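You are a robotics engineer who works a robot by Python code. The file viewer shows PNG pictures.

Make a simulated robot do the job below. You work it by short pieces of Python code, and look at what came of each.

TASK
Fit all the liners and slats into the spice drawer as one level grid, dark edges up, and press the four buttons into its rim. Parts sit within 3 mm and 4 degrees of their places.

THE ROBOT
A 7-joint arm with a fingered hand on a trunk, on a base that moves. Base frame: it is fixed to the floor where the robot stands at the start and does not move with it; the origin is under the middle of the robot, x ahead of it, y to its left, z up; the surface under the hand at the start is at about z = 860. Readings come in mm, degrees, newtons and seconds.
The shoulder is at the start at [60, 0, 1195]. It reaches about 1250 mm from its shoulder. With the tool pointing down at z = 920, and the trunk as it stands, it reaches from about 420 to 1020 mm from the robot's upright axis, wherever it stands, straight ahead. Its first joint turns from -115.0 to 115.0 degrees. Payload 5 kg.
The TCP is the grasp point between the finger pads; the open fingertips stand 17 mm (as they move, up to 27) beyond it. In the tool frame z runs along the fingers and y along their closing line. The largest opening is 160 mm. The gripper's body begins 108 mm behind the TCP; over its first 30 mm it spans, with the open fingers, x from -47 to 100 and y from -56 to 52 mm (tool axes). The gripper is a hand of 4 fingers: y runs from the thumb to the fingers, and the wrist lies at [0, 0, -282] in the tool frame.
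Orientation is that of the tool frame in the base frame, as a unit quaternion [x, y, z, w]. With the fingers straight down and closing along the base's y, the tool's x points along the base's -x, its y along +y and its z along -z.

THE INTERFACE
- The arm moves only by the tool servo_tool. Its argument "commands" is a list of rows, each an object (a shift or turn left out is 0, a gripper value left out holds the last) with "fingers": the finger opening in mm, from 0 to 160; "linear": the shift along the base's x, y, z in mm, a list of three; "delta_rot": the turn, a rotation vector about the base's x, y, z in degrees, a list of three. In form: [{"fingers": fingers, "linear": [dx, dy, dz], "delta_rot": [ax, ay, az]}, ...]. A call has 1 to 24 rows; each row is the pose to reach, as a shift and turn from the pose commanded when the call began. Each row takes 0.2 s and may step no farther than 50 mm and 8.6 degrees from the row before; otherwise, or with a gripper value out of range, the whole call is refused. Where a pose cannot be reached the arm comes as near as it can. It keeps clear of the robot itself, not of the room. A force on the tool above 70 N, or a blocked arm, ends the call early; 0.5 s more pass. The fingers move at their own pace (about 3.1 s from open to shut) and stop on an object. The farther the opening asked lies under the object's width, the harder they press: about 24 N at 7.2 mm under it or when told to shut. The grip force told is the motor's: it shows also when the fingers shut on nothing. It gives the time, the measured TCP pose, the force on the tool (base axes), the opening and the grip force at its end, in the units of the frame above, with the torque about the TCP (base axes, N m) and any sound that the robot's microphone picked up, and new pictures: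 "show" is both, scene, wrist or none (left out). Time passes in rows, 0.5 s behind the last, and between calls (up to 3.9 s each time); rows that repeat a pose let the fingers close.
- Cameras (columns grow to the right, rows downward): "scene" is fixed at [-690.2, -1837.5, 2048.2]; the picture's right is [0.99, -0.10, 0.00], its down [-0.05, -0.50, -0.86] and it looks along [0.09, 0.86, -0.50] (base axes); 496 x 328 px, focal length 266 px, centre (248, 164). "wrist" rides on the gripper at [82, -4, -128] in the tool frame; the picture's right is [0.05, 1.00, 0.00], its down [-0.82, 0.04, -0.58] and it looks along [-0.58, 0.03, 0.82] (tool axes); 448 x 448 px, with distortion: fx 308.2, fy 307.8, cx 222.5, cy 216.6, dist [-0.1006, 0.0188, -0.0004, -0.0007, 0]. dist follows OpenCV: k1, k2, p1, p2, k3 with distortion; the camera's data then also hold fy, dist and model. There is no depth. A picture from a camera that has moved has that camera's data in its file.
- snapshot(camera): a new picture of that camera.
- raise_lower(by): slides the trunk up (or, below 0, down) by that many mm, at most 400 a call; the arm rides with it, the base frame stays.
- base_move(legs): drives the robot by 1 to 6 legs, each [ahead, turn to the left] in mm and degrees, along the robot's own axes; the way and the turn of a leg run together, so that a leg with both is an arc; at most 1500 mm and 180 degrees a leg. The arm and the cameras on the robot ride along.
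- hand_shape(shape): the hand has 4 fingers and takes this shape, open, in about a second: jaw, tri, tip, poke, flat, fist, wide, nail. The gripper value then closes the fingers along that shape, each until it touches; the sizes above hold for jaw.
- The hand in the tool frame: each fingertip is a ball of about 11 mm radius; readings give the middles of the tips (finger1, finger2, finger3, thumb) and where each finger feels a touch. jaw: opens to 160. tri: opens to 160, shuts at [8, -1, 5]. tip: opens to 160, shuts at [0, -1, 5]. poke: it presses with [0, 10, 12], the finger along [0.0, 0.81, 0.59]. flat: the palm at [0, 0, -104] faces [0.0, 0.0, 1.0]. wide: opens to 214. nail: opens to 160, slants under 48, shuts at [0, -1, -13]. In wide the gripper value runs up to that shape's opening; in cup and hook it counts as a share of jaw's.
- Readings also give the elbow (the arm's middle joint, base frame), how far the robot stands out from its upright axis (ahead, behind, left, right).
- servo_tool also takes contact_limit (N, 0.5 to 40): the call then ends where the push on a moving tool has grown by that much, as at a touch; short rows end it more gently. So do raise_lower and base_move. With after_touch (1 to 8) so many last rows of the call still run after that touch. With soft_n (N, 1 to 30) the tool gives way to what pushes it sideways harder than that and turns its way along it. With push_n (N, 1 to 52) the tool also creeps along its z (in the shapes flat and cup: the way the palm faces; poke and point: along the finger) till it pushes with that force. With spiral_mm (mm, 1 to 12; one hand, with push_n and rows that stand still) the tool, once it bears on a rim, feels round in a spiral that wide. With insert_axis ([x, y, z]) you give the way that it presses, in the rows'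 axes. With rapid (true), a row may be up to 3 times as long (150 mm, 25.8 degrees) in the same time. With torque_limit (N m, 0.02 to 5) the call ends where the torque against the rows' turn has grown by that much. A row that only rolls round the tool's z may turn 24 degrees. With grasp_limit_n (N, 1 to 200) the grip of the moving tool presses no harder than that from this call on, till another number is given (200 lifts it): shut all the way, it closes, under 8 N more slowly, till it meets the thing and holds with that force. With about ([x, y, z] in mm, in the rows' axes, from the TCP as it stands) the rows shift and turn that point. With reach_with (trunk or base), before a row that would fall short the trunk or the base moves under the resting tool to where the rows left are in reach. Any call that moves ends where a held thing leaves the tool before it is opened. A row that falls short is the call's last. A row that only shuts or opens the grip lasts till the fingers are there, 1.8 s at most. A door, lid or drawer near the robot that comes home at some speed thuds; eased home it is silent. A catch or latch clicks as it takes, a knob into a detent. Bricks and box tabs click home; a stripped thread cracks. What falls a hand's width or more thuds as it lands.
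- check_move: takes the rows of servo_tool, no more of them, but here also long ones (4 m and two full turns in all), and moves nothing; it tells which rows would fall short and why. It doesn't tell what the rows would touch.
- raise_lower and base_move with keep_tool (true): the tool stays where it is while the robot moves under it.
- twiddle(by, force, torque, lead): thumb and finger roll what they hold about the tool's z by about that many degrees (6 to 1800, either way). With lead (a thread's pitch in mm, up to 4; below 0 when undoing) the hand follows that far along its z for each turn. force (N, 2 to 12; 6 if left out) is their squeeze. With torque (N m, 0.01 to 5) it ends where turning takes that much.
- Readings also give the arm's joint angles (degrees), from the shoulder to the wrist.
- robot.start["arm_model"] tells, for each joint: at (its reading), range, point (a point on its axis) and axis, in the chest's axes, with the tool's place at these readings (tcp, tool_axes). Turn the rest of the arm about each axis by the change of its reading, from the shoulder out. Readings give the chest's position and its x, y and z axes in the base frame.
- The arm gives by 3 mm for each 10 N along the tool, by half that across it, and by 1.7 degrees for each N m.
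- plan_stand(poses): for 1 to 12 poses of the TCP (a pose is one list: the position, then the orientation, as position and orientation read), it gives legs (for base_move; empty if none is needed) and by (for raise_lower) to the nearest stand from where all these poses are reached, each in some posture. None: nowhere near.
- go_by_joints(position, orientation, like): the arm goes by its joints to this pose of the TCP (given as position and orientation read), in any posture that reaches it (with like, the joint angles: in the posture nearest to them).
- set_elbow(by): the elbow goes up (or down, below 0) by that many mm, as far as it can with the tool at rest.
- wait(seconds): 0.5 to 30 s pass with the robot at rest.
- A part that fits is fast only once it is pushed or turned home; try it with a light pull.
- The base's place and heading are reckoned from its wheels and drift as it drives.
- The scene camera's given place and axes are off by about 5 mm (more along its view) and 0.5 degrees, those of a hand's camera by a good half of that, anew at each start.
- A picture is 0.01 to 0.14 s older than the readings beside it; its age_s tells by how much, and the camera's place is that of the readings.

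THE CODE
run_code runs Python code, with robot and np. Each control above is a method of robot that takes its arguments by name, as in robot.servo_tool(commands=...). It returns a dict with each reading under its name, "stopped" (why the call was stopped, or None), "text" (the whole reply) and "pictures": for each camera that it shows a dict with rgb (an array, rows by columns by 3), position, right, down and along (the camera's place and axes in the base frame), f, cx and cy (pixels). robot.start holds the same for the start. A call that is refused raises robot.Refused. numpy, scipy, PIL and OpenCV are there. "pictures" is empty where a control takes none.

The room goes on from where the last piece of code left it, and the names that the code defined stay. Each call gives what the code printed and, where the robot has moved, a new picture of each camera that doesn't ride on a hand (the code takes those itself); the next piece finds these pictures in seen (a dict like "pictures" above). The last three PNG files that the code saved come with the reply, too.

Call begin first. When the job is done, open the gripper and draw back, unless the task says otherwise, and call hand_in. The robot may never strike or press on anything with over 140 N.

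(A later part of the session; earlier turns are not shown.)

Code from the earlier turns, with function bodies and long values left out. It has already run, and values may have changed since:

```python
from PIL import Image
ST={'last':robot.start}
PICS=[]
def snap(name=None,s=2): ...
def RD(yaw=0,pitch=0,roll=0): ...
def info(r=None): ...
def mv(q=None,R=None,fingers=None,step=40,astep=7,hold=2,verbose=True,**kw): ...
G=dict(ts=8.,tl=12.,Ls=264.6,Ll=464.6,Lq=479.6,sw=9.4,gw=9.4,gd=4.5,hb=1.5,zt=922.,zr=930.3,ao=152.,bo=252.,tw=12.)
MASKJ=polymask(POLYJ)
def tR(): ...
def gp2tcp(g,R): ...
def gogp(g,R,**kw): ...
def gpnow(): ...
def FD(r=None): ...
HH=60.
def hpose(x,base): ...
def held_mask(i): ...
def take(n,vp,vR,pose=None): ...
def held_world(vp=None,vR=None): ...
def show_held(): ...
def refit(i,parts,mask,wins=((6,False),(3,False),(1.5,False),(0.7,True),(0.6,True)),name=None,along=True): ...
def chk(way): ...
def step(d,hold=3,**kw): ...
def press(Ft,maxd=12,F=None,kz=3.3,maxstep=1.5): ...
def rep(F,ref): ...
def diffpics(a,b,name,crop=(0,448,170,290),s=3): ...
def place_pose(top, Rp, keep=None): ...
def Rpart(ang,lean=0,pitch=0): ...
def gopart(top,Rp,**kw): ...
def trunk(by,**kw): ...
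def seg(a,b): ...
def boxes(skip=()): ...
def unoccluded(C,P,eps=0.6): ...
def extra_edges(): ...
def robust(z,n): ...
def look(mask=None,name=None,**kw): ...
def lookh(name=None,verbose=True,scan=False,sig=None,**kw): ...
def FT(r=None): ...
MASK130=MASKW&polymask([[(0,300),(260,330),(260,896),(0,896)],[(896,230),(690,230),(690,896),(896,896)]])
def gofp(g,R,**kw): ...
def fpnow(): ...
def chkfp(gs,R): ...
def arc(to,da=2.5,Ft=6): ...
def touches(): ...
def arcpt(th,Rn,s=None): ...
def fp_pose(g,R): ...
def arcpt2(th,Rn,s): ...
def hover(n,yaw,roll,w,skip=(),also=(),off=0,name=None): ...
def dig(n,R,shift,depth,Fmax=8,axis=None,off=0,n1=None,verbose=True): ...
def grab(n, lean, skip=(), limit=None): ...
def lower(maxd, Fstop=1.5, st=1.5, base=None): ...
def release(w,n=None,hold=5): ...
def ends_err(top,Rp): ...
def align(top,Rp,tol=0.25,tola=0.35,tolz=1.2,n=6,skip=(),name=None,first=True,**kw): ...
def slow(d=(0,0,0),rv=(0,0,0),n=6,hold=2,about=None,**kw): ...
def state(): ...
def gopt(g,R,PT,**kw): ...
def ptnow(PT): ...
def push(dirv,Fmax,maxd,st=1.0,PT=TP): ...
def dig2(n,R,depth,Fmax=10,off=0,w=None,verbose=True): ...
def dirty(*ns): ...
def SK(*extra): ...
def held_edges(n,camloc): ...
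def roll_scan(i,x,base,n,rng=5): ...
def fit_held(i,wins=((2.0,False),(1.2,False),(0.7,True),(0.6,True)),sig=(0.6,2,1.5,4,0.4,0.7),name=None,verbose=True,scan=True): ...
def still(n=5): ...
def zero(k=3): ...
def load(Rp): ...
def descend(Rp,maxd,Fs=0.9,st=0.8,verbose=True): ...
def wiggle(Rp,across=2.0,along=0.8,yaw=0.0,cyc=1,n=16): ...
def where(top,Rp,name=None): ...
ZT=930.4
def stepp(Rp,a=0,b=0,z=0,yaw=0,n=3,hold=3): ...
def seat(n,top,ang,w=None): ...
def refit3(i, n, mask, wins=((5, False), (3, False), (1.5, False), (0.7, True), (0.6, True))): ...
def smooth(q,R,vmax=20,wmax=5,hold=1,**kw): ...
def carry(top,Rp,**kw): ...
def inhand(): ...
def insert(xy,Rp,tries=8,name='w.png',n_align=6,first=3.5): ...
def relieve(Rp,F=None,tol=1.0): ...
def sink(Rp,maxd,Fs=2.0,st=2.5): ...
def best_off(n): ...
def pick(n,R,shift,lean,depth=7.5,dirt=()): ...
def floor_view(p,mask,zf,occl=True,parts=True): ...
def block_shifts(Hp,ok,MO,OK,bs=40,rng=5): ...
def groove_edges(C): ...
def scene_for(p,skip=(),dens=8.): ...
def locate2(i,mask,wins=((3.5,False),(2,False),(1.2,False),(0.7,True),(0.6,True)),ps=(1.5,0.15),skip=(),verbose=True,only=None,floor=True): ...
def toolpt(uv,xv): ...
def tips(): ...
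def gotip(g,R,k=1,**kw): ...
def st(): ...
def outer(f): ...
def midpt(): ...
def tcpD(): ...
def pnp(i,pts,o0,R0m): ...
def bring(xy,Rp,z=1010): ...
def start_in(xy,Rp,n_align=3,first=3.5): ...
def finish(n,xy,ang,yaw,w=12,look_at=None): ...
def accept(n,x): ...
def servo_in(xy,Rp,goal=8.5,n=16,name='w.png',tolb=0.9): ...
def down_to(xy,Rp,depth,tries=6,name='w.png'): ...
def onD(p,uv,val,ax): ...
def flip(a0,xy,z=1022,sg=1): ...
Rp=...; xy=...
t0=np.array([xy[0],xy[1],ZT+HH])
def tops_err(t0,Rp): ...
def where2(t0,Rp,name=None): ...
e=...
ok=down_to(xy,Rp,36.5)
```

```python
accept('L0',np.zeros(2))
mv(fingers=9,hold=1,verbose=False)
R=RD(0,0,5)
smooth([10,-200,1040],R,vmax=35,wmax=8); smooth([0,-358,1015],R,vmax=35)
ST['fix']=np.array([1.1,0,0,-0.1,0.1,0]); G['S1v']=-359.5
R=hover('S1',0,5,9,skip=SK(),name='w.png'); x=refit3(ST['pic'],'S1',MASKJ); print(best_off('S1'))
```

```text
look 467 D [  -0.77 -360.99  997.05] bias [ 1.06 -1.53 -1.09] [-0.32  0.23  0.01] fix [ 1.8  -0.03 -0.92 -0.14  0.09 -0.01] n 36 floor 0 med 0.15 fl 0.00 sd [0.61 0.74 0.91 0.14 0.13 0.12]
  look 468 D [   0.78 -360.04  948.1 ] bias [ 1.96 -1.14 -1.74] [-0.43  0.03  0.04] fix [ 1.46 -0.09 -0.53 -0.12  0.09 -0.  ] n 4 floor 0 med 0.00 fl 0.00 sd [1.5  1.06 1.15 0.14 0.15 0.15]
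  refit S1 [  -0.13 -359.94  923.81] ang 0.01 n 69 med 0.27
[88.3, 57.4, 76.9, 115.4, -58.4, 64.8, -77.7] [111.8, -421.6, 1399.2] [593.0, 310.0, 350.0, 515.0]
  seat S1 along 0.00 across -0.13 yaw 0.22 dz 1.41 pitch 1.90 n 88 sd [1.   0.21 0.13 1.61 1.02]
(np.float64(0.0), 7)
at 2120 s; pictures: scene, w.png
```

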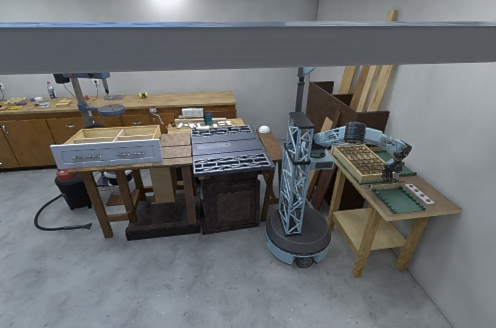

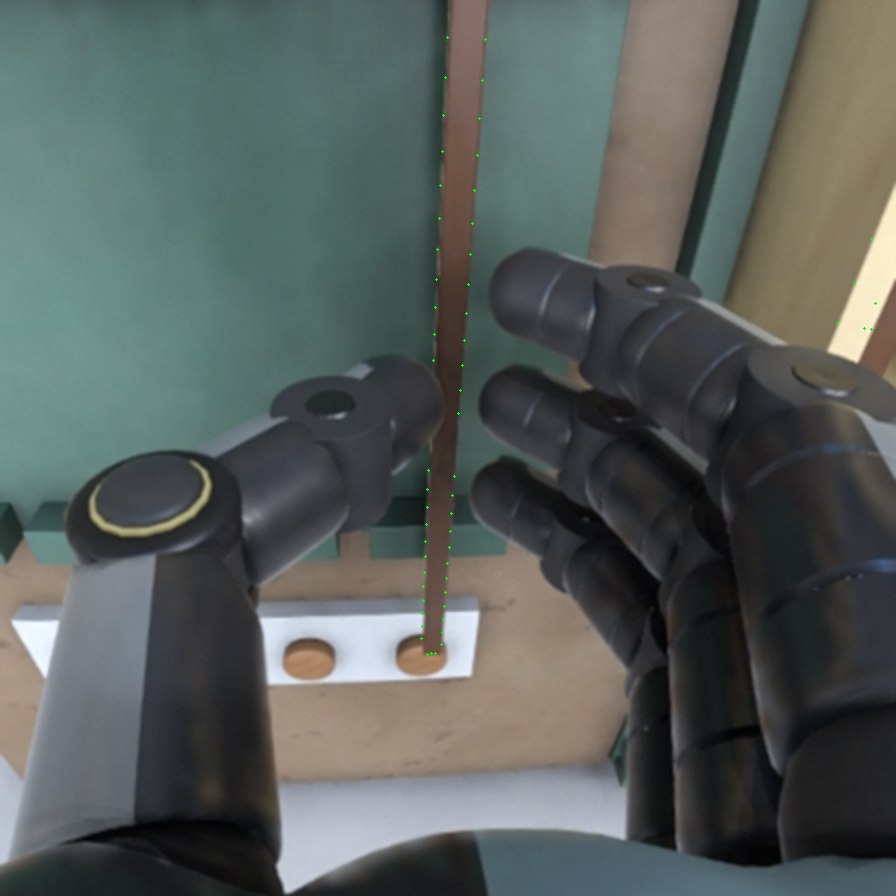

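```python
pick('S1',R,[0,3.3,0],0.5,depth=7.0)
o,Rm=hpose(ST['hx'],ST['hbase']); print('depth',5-o[2])
if 5-o[2]>4:
    Rp=Rpart(0); xy=[0,G['V4']+0.1]
    bring(xy,Rp); lookh('w.png',skip=SK())
```

```text
[ 0.   3.3 -7. ] [-0.17  0.09  0.15] 9.4 [None, None, None, None]
closed 5.5 23.9 [[3.6, 4.9], [3.2, 4.4], [3.5, 3.7], [-4.8, 4.3]] [-0.01  0.14  0.1 ]
  look 469 D [  -1.32 -358.02  923.57] bias [ 0.77 -1.58  0.09] [-0.17 -0.21  0.12] fix [ 1.45 -0.05 -0.5  -0.12  0.09 -0.  ] n 0 floor 0 med nan fl 0.00 sd [1.5  1.5  1.5  0.15 0.15 0.15]
in hand [-1.19  1.72 -0.08] up [ 0.   -0.01  1.  ]
[ 0.31  0.18 -0.8 ] [[4.6, 5.3], [4.0, 4.1], [4.1, 6.0], [-4.2, 3.5]]
  held S1 x [-0.48 -0.02 -0.89  1.26  0.07 -0.  ] o [-1.67  1.7  -0.97] n 91 bot 33 med 0.18 sd [0.46 0.07 0.86 0.11 0.27 0.03]
  look 470 D [  -0.28 -356.67  945.38] bias [ 1.82 -0.02 -2.1 ] [-0.19 -0.23  0.  ] fix [ 1.43  0.48 -0.01 -0.1   0.09  0.  ] n 5 floor 0 med 0.01 fl 0.00 sd [1.5  1.04 1.13 0.14 0.15 0.15]
  part top [   1.39 -355.06  946.52] bottom ends [-130.67 -355.65  886.62] [ 133.36 -356.13  886.42] lean -0.79
depth 5.973016011805134
  held S1 x [-0.89 -0.18 -1.36  1.08  0.05 -0.48] o [-2.08  1.54 -1.44] n 106 bot 47 med 0.14 sd [0.21 0.05 0.46 0.1  0.23 0.03]
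  look 471 D [  -1.78   44.62 1010.03] bias [ 1.7   0.08 -0.91] [-0.2   0.29 -0.1 ] fix [ 1.34  0.15  0.61 -0.1   0.31 -0.18] n 325 floor 0 med 0.24 fl 0.00 sd [0.2  0.28 0.15 0.06 0.06 0.03]
  part top [   0.3    46.01 1011.62] bottom ends [-132.18   45.33  952.67] [131.84  47.05 950.59] lean 0.17
  held S1 x [-0.97 -0.19 -1.49  1.07  0.11 -0.49] o [-2.16  1.54 -1.57] n 107 bot 48 med 0.15 sd [0.21 0.05 0.45 0.1  0.22 0.03]
  look 472 D [  -1.8    44.63 1010.08] bias [ 1.68  0.09 -0.86] [-0.21  0.31 -0.09] fix [ 1.38  0.16  0.69 -0.11  0.34 -0.18] n 329 floor 0 med 0.26 fl 0.00 sd [0.2  0.28 0.14 0.06 0.06 0.03]
  part top [   0.37   46.   1011.8 ] bottom ends [-132.2    45.28  953.04] [131.81  47.09 950.56] lean 0.18
at 2156 s; pictures: scene, w2.png, w.png
```

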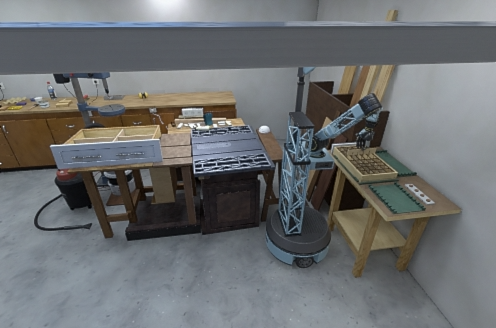

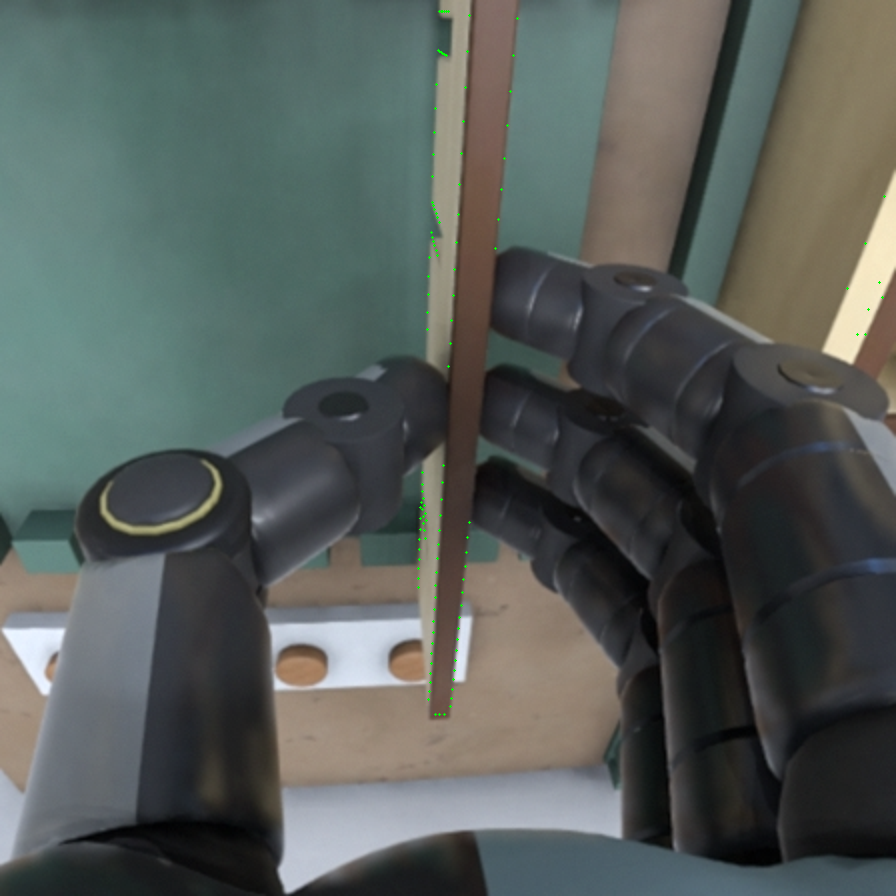

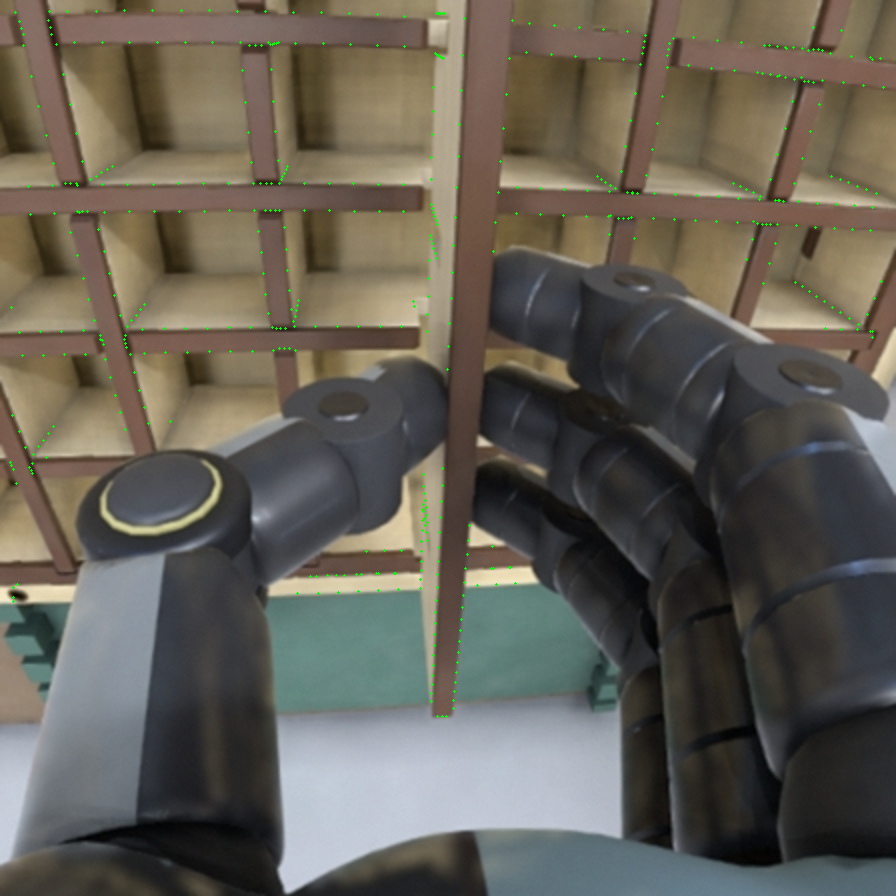

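```python
t0=np.array([xy[0],xy[1],ZT+HH])
align(t0+[0,0,3.5],Rp,tol=0.8,tola=0.8,tolz=2,n=3,skip=SK()); zero(2); descend(Rp,4.5)
ok=servo_in(xy,Rp,n=9); print(ok, tops_err(t0,Rp))
```

```text
align 0 along 0.74 across [0.39 2.1 ] z [-0.52  0.67] lean 0.19 hx [-1.42 -0.17 -1.02  1.04 -0.2  -0.48]
  align 1 along 0.66 across [-0.79 -1.48] z [-1.61 -1.17] lean -0.53 hx [-1.55 -0.13 -0.21  1.23 -0.13 -0.48]
  align 2 along 0.51 across [ 1.11 -1.26] z [-0.62  1.97] lean 0.25 hx [-1.93 -0.24 -0.58  0.92 -0.53 -0.13]
  zero [ 0.06  0.17 -0.78] [-0.03  0.01 -0.01]
  down 4.5 free F [ 0.17 -0.16 -0.03] T [0.04 0.02 0.  ]
  at along 0.40 across [ 0.19 -2.15] z [-1.88  0.63] lean 0.18 hx [-2.09 -0.2   0.09  1.   -0.53 -0.15]
    F [ 0.42 -0.26  0.06] T [ 0.07  0.02 -0.03]
  at along 0.56 across [ 1.14 -1.21] z [-2.53 -0.28] lean 0.20 hx [-1.72 -0.23 -0.34  0.96 -0.48 -0.13]
    F [-0.22 -0.08 -0.03] T [ 0.06 -0.01  0.01]
  at along -0.57 across [0.27 0.14] z [-2.96 -0.94] lean 0.19 hx [-1.71 -0.23 -0.55  0.93 -0.44 -0.14]
    F [-0.01  0.07  0.15] T [-0.01 -0.02  0.03]
  at along 0.26 across [ 0.2  -0.07] z [-4.86 -2.21] lean 0.19 hx [-2.12 -0.2  -0.08  0.98 -0.54 -0.11]
    F [ 0.08 -0.06 -0.25] T [ 0.05  0.02 -0.06]
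  at along 0.42 across [ 0.07 -0.78] z [-6.44 -4.13] lean 0.62 hx [-2.66 -0.53  0.08  0.53 -0.5  -0.01]
    F [-0.25 -0.09  0.13] T [ 0.01 -0.02  0.01]
  at along 0.29 across [0.8  0.27] z [-7.57 -5.68] lean 0.68 hx [-2.21 -0.53 -0.37  0.44 -0.43 -0.08]
    F [0.45 0.18 0.34] T [ 0.06 -0.01  0.02]
  at along -1.28 across [-0.01 -0.22] z [-8.19 -6.69] lean 0.81 hx [-1.7  -0.59 -1.08  0.29 -0.33 -0.1 ]
    F [ 0.16  0.18 -0.04] T [ 0.02 -0.    0.03]
  at along -1.29 across [ 0.11 -0.19] z [-8.94 -7.88] lean 0.83 hx [-1.42 -0.6  -1.19  0.27 -0.23 -0.1 ]
  IN [ 0.16  0.18 -0.04] [ 0.02 -0.    0.03]
True [[-1.53 -0.75 -8.94]
 [-1.54 -1.06 -7.89]]
at 2176 s; pictures: scene, w.png
```

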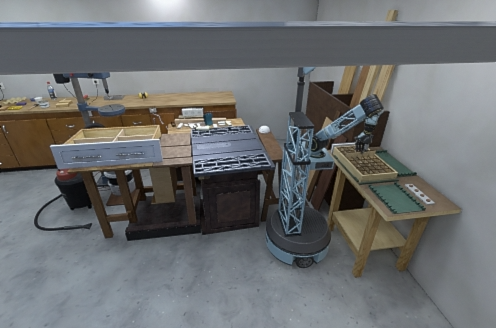

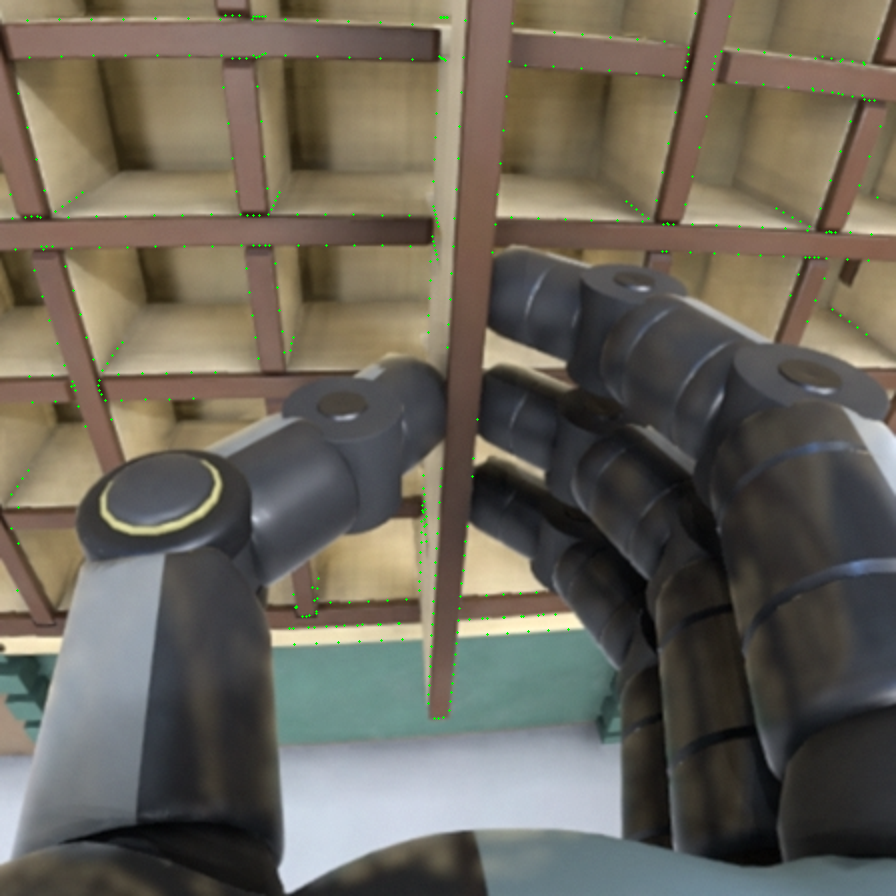

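```python
ok=down_to(xy,Rp,39); print(ok)
```

```text
sank 17.0 [-0.35 -0.13  0.26] [ 0.05 -0.01 -0.01] [[3.9, 4.6], [3.2, 5.2], [2.3, 4.5], [-5.4, 3.7]]
  at along 1.02 across [0.8  0.56] z [-27.42 -26.25] lean 1.49 hx [-1.98 -0.59  0.13 -0.33 -0.25 -0.1 ]
  sank 12.165977357728991 [-0.34  0.61 -0.33] [0.08 0.02 0.05] [[2.6, 5.2], [2.8, 5.3], [2.6, 4.4], [-5.2, 4.0]]
  at along 0.81 across [1.49 1.38] z [-38.24 -38.17] lean 1.92 hx [-1.94 -0.65 -0.74 -0.72 -0.15  0.1 ]
True
at 2194 s; pictures: scene, w.png
```

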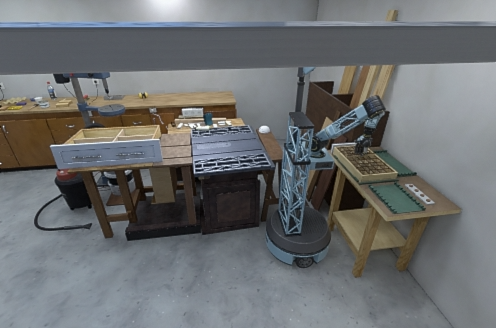

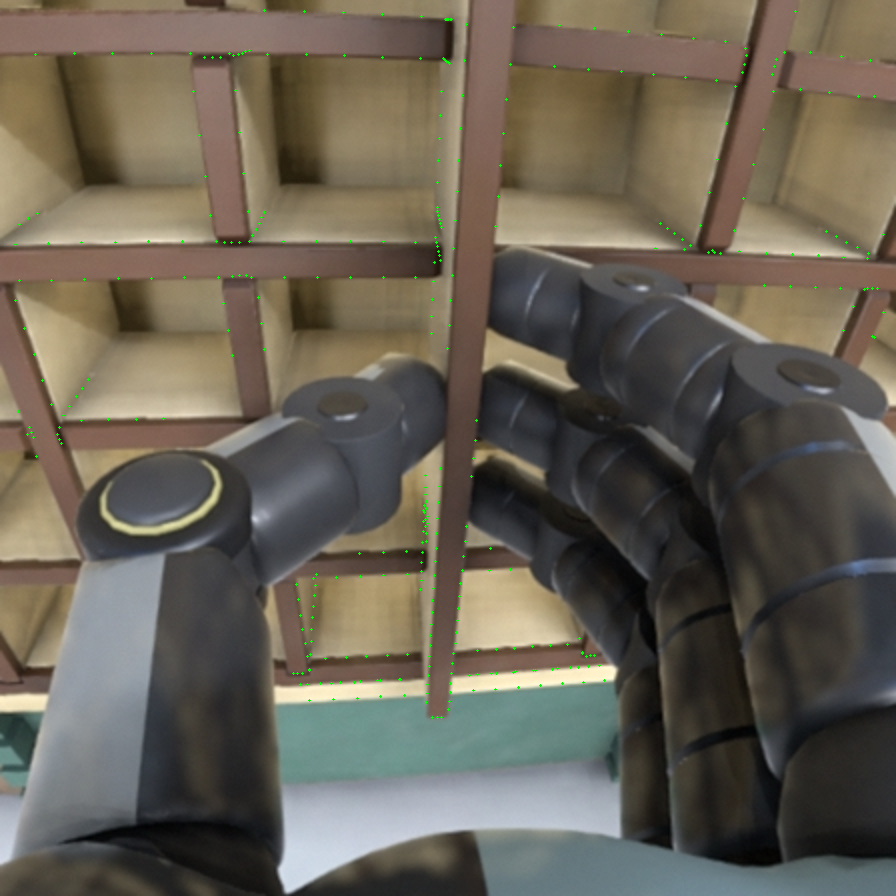

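```python
x=finish('S1',xy,0,0,look_at=[0,30,1045])
```

```text
released 13.3 [-0.11 -0.18 -0.3 ] []
  look 487 D [   1.27   30.64 1044.73] bias [ 2.6  -0.05 -0.64] [-0.05  0.1   0.12] fix [ 1.69  1.57 -0.4  -0.2   0.31 -0.11] n 619 floor 2 med 0.24 fl 0.47 sd [0.22 0.31 0.16 0.06 0.05 0.02]
  seat S1 along -0.00 across -0.02 yaw 0.03 dz -1.15 pitch 0.06 n 110 sd [0.96 0.22 0.11 2.25 1.01]
at 2200 s; pictures: scene, w2.png, w.png
```

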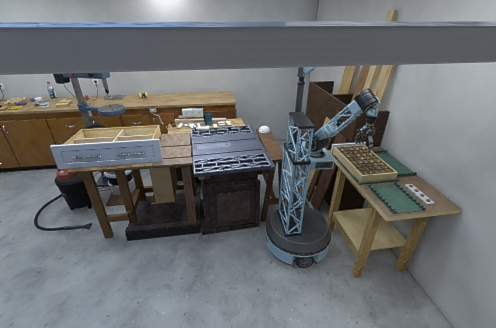

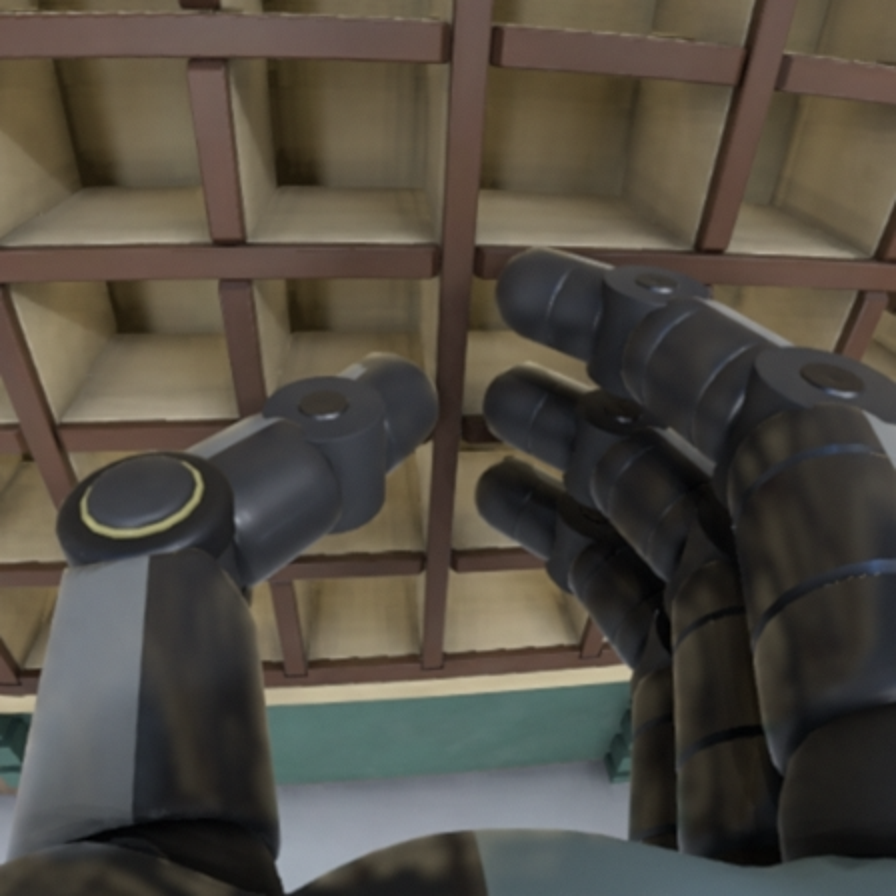

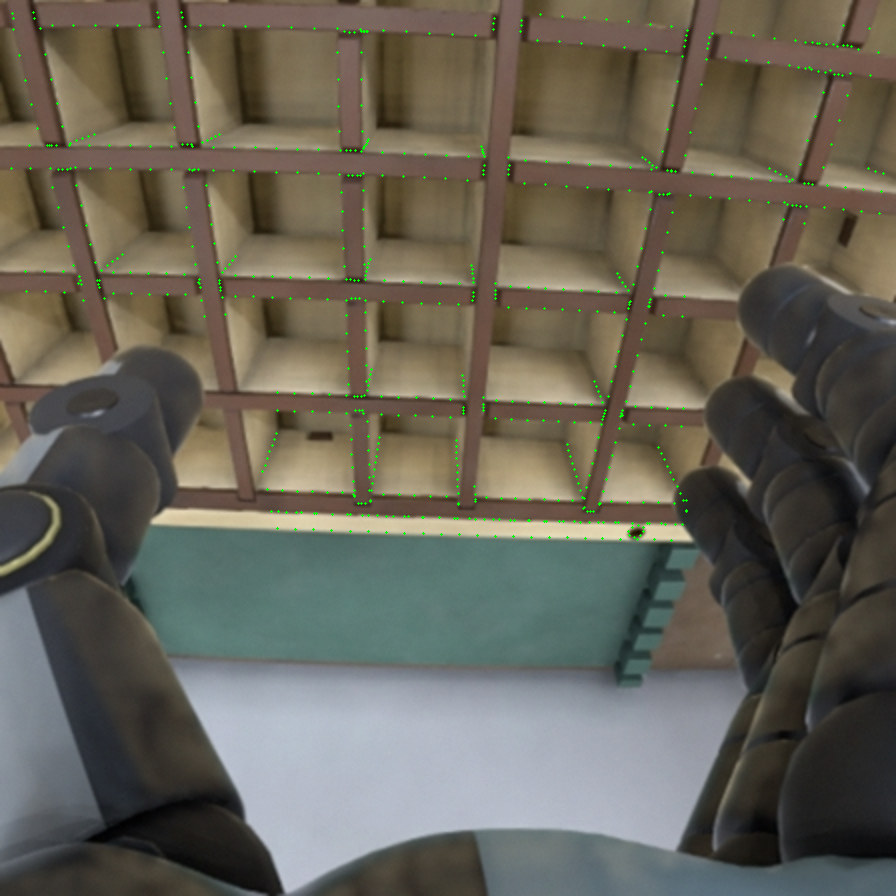

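```python
accept('S1',x); print(ST['dirty'])
def big(name,crop=None,s=3):
    i=ST['pic']; im=Image.fromarray(PICS[i]['rgb'])
    if crop: im=im.crop(crop)
    im.resize((im.width*s,im.height*s),Image.LANCZOS).save(name)
mv(fingers=160,hold=1,verbose=False)
smooth([0,-60,1090],RD(-90,0,0),wmax=8); mv(hold=4,verbose=False); look(mask=MASK130,skip=SK()); big('a.png'); iO=[ST['pic']]
smooth([0,130,1090],RD(-90,0,0)); mv(hold=4,verbose=False); look(mask=MASK130,skip=SK()); big('b.png'); iO.append(ST['pic'])
smooth([0,60,1090],RD(0,0,0),wmax=8); smooth([0,60,1090],RD(90,0,0),wmax=8); mv(hold=4,verbose=False); look(mask=MASK130,skip=SK()); big('c.png'); iO.append(ST['pic'])
```

```text
set()
  look 488 D [  -1.81  -58.91 1090.69] bias [0.78 1.04 0.05] [-0.01  0.27  0.07] fix [ 3.54  1.51 -0.61 -0.12  0.32  0.  ] n 811 floor 1 med 0.24 fl 0.38 sd [0.33 0.24 0.14 0.04 0.06 0.02]
  look 489 D [   0.45  129.89 1089.42] bias [ 1.23  0.92 -0.53] [-0.12  0.35  0.02] fix [ 2.96  0.25 -0.29 -0.12  0.24 -0.01] n 1341 floor 8 med 0.24 fl 0.20 sd [0.25 0.12 0.12 0.02 0.04 0.01]
  look 490 D [   1.18   59.95 1089.74] bias [ 2.41  0.87 -0.8 ] [ 0.07 -0.08 -0.07] fix [ 3.35 -0.32  0.29 -0.21  0.21 -0.08] n 865 floor 6 med 0.25 fl 0.41 sd [0.32 0.21 0.14 0.04 0.05 0.02]
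at 2219 s; pictures: scene, a.png, b.png, c.png
```

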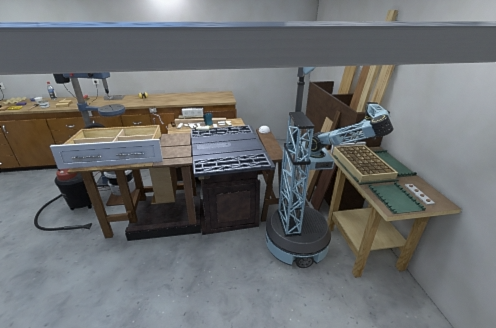

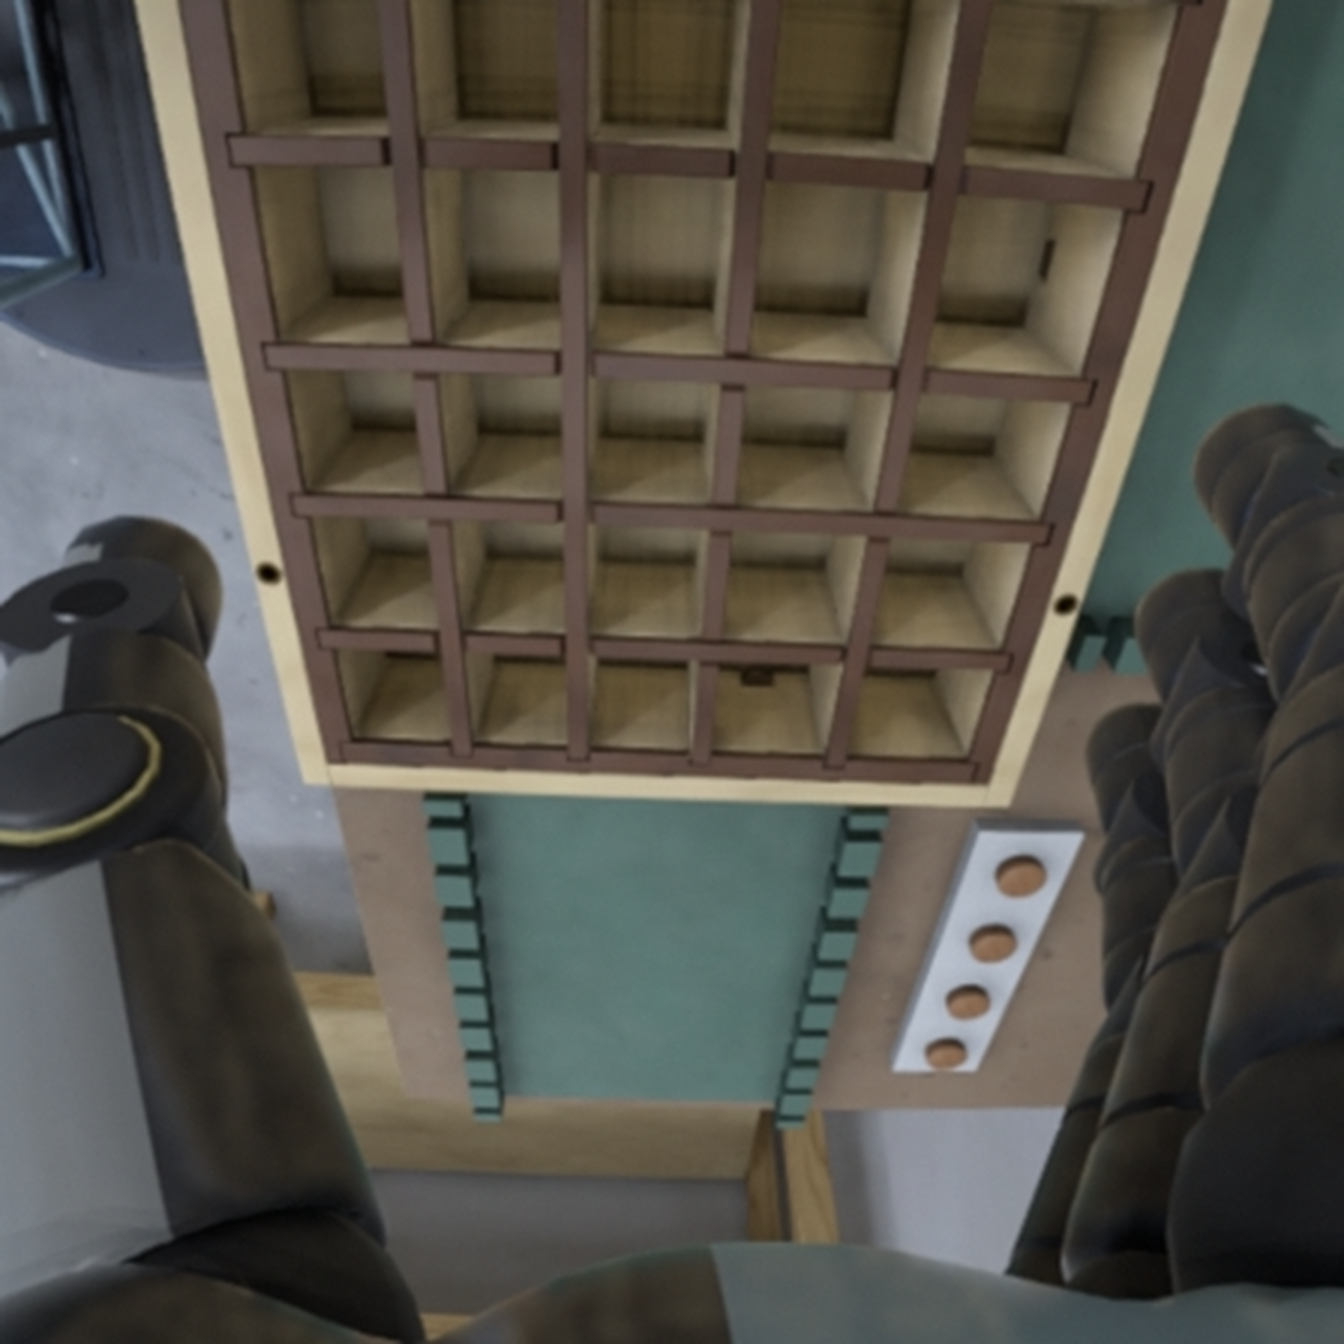

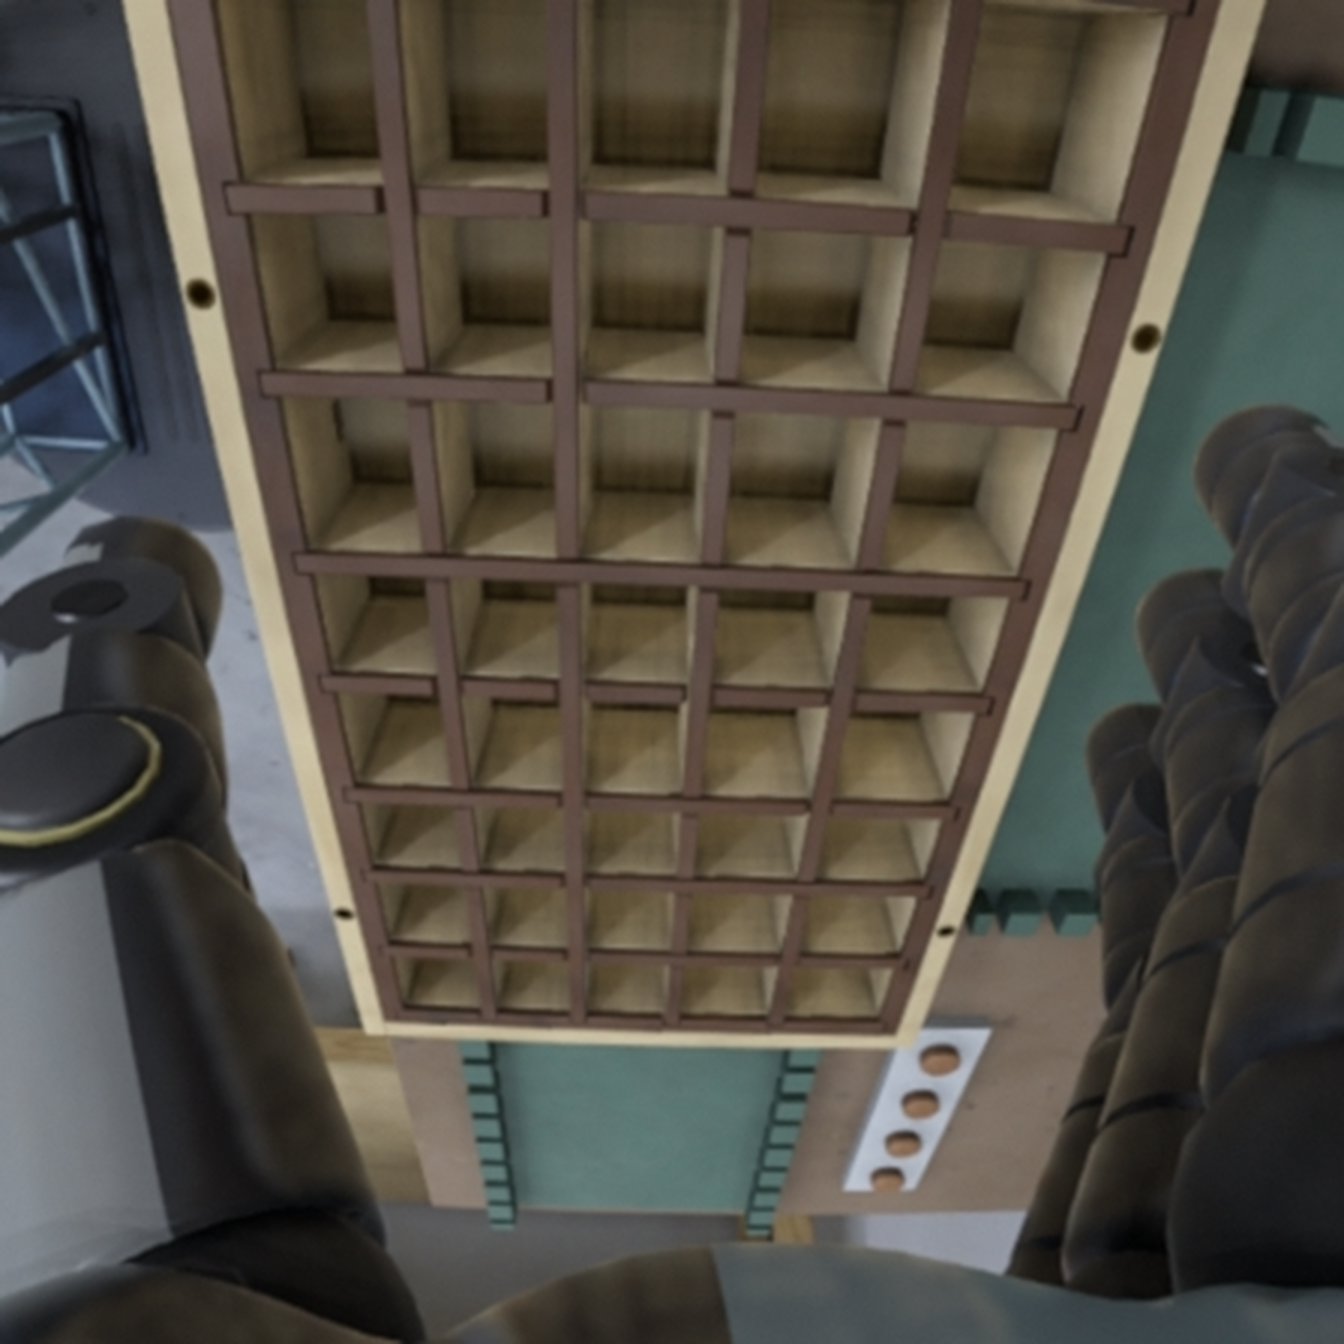

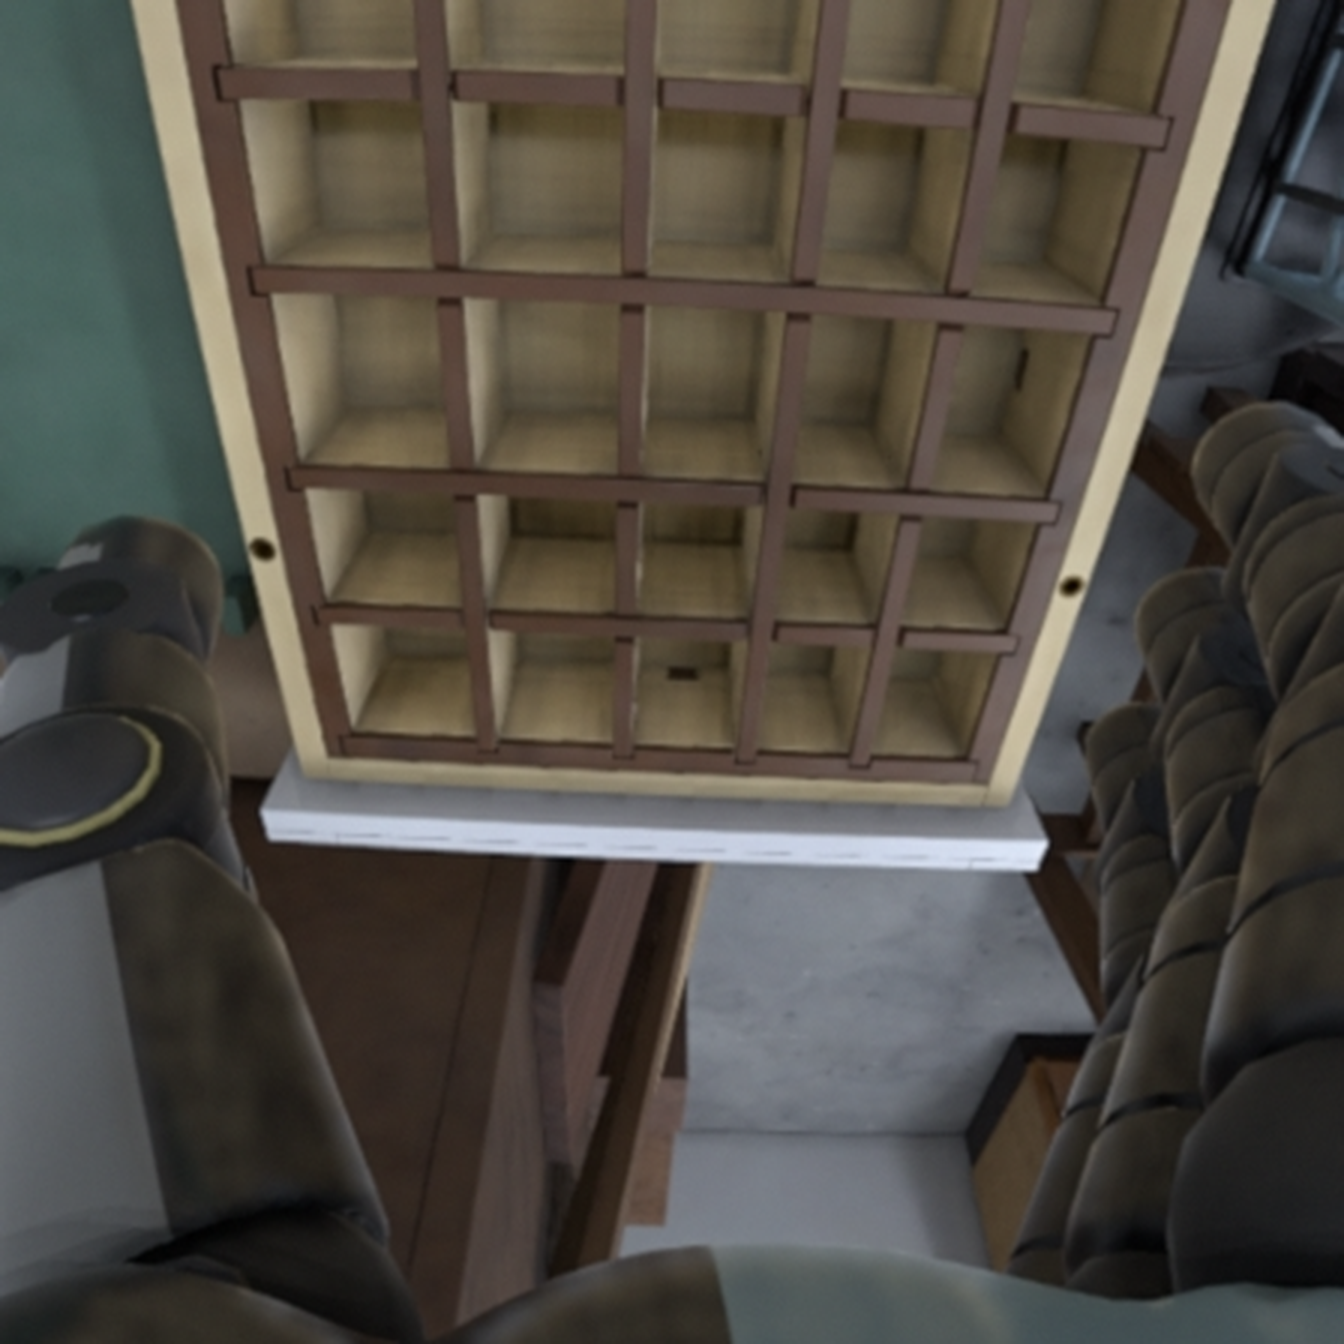

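```python
smooth([100,-200,1060],RD(0,0,0),vmax=35,wmax=8)
r=robot.hand_shape(shape='nail'); ST['last']=r; print(r['text'])
r=mv(fingers=40,hold=14,verbose=False); print(r['text'])
smooth([205,-360,980],RD(0,0,0),vmax=30)
snap('a.png'); iB=[len(PICS)-1]
smooth([205,-360,915],RD(0,0,0),vmax=15); mv(hold=3,verbose=False)
snap('b.png'); iB.append(len(PICS)-1); info()
```

```text
t: 2224.0
position: [623.4, -144.4, 1059.1]
orientation: [-0.029, 1.0, -0.003, 0.002]
contact_force: [0.0, -0.1, 0.2]
ft_torque: [0.0, 0.01, 0.0]
grip_width: 160.0
grasp_force: 0.1
shape: nail
fingertips: [[30.1, 122.1, -13.2], [-0.1, 91.1, 6.5], [-30.6, 122.0, -12.6], [0.1, -92.8, 4.6]]
joint angles: [71.4, 53.2, 86.8, 111.2, -56.3, 75.1, -59.1]
elbow: [227.8, -367.1, 1438.4]
trunk travel left (down, up): [-493.0, 497.0]
robot x, y, heading: [1.1, 0.5, 0.1]
stands out: [683.0, 310.0, 350.0, 464.0]
chest position: [1.1, 0.3, 1138.7]
chest axes: [[1.0, 0.0, -0.0001], [0.0, 1.0, 0.0001], [0.0001, -0.0001, 1.0]]
t: 2230.0
position: [623.4, -144.4, 1059.0]
orientation: [-0.029, 1.0, -0.003, 0.002]
contact_force: [0.3, 0.0, -0.1]
mean force: [-0.04, 0.06, -0.1]
ft_torque: [0.03, -0.03, 0.0]
grip_width: 39.6
grasp_force: 0.0
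shape: nail
fingertips: [[29.5, 116.0, -6.7], [-0.1, 30.2, -11.7], [-29.9, 124.9, -14.6], [-0.7, -32.9, -13.3]]
joint angles: [71.4, 53.2, 86.8, 111.2, -56.3, 75.1, -59.1]
elbow: [227.8, -367.1, 1438.4]
joints allow a turn about the tool's z of: [270.0, -120.0]
trunk travel left (down, up): [-493.0, 497.0]
robot x, y, heading: [1.1, 0.5, 0.1]
stands out: [683.0, 310.0, 350.0, 464.0]
chest position: [1.1, 0.3, 1138.7]
chest axes: [[1.0, 0.0, -0.0001], [0.0, 1.0, 0.0001], [0.0001, -0.0001, 1.0]]
t2236 D [ 201.69 -360.71  915.9 ] err [-0.9   0.16  0.1 ] [-0.27 -0.07  0.04] F [ 0.2   0.17 -0.07] T [ 0.    0.01 -0.03] w 39.6 g 0.0 
at 2236 s; pictures: scene, a.png, b.png
```

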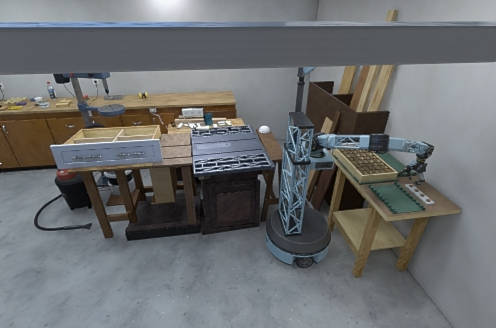

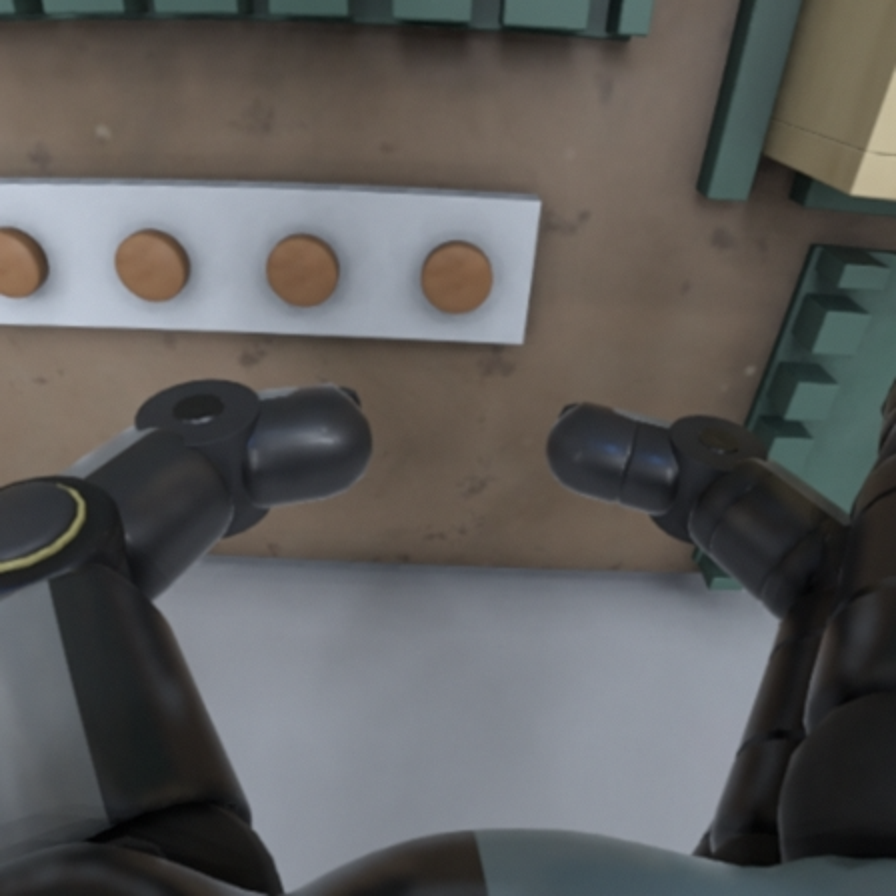

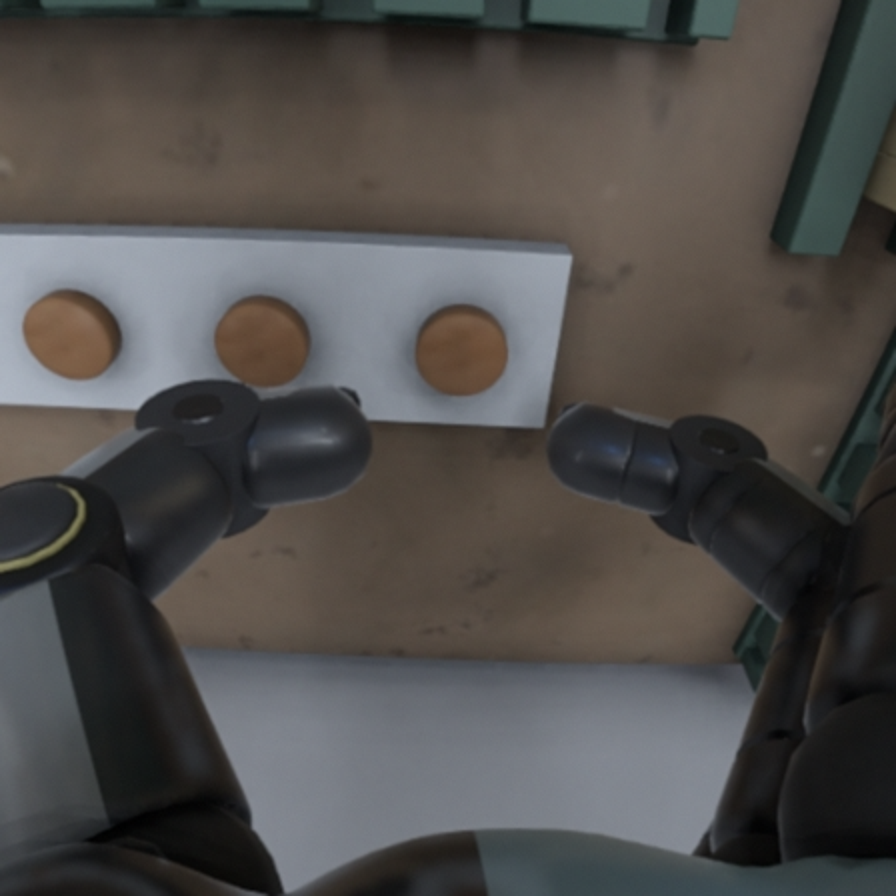

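```python
smooth([100,-420,925],RD(0,0,0),vmax=20); mv(fingers=100,hold=9,verbose=False)
snap(); iB.append(len(PICS)-1); ST['pic']=iB[-1]; big('a.png',(120,240,340,400),5)
print(chk([([110,-420,905],RD(0,-25,0))]).split('\nfinger')[0], RD(0,-25,0).apply([0,0,1]))
smooth([130,-420,915],RD(0,-22,0),vmax=15); mv(hold=3,verbose=False)
snap(); iB.append(len(PICS)-1); ST['pic']=iB[-1]; big('b.png',(120,160,340,330),5); info()
```

```text
STOP stopped in row 7: the force on the tool passed its limit at 73 N (the readings are from after the stop); the commanded pose is now the measured one
every row is in reach [ 0.42  0.02 -0.91]
t2244 D [ 129.09 -419.77  914.5 ] err [ 1.5  1.1 -1.3] [-1.34 -0.81  5.21] F [ 0.17 -0.07  0.08] T [-0.01 -0.01 -0.01] w 98.9 g 0.1
at 2244 s; hardest force stop 73 N; pictures: scene, a.png, b.png
```

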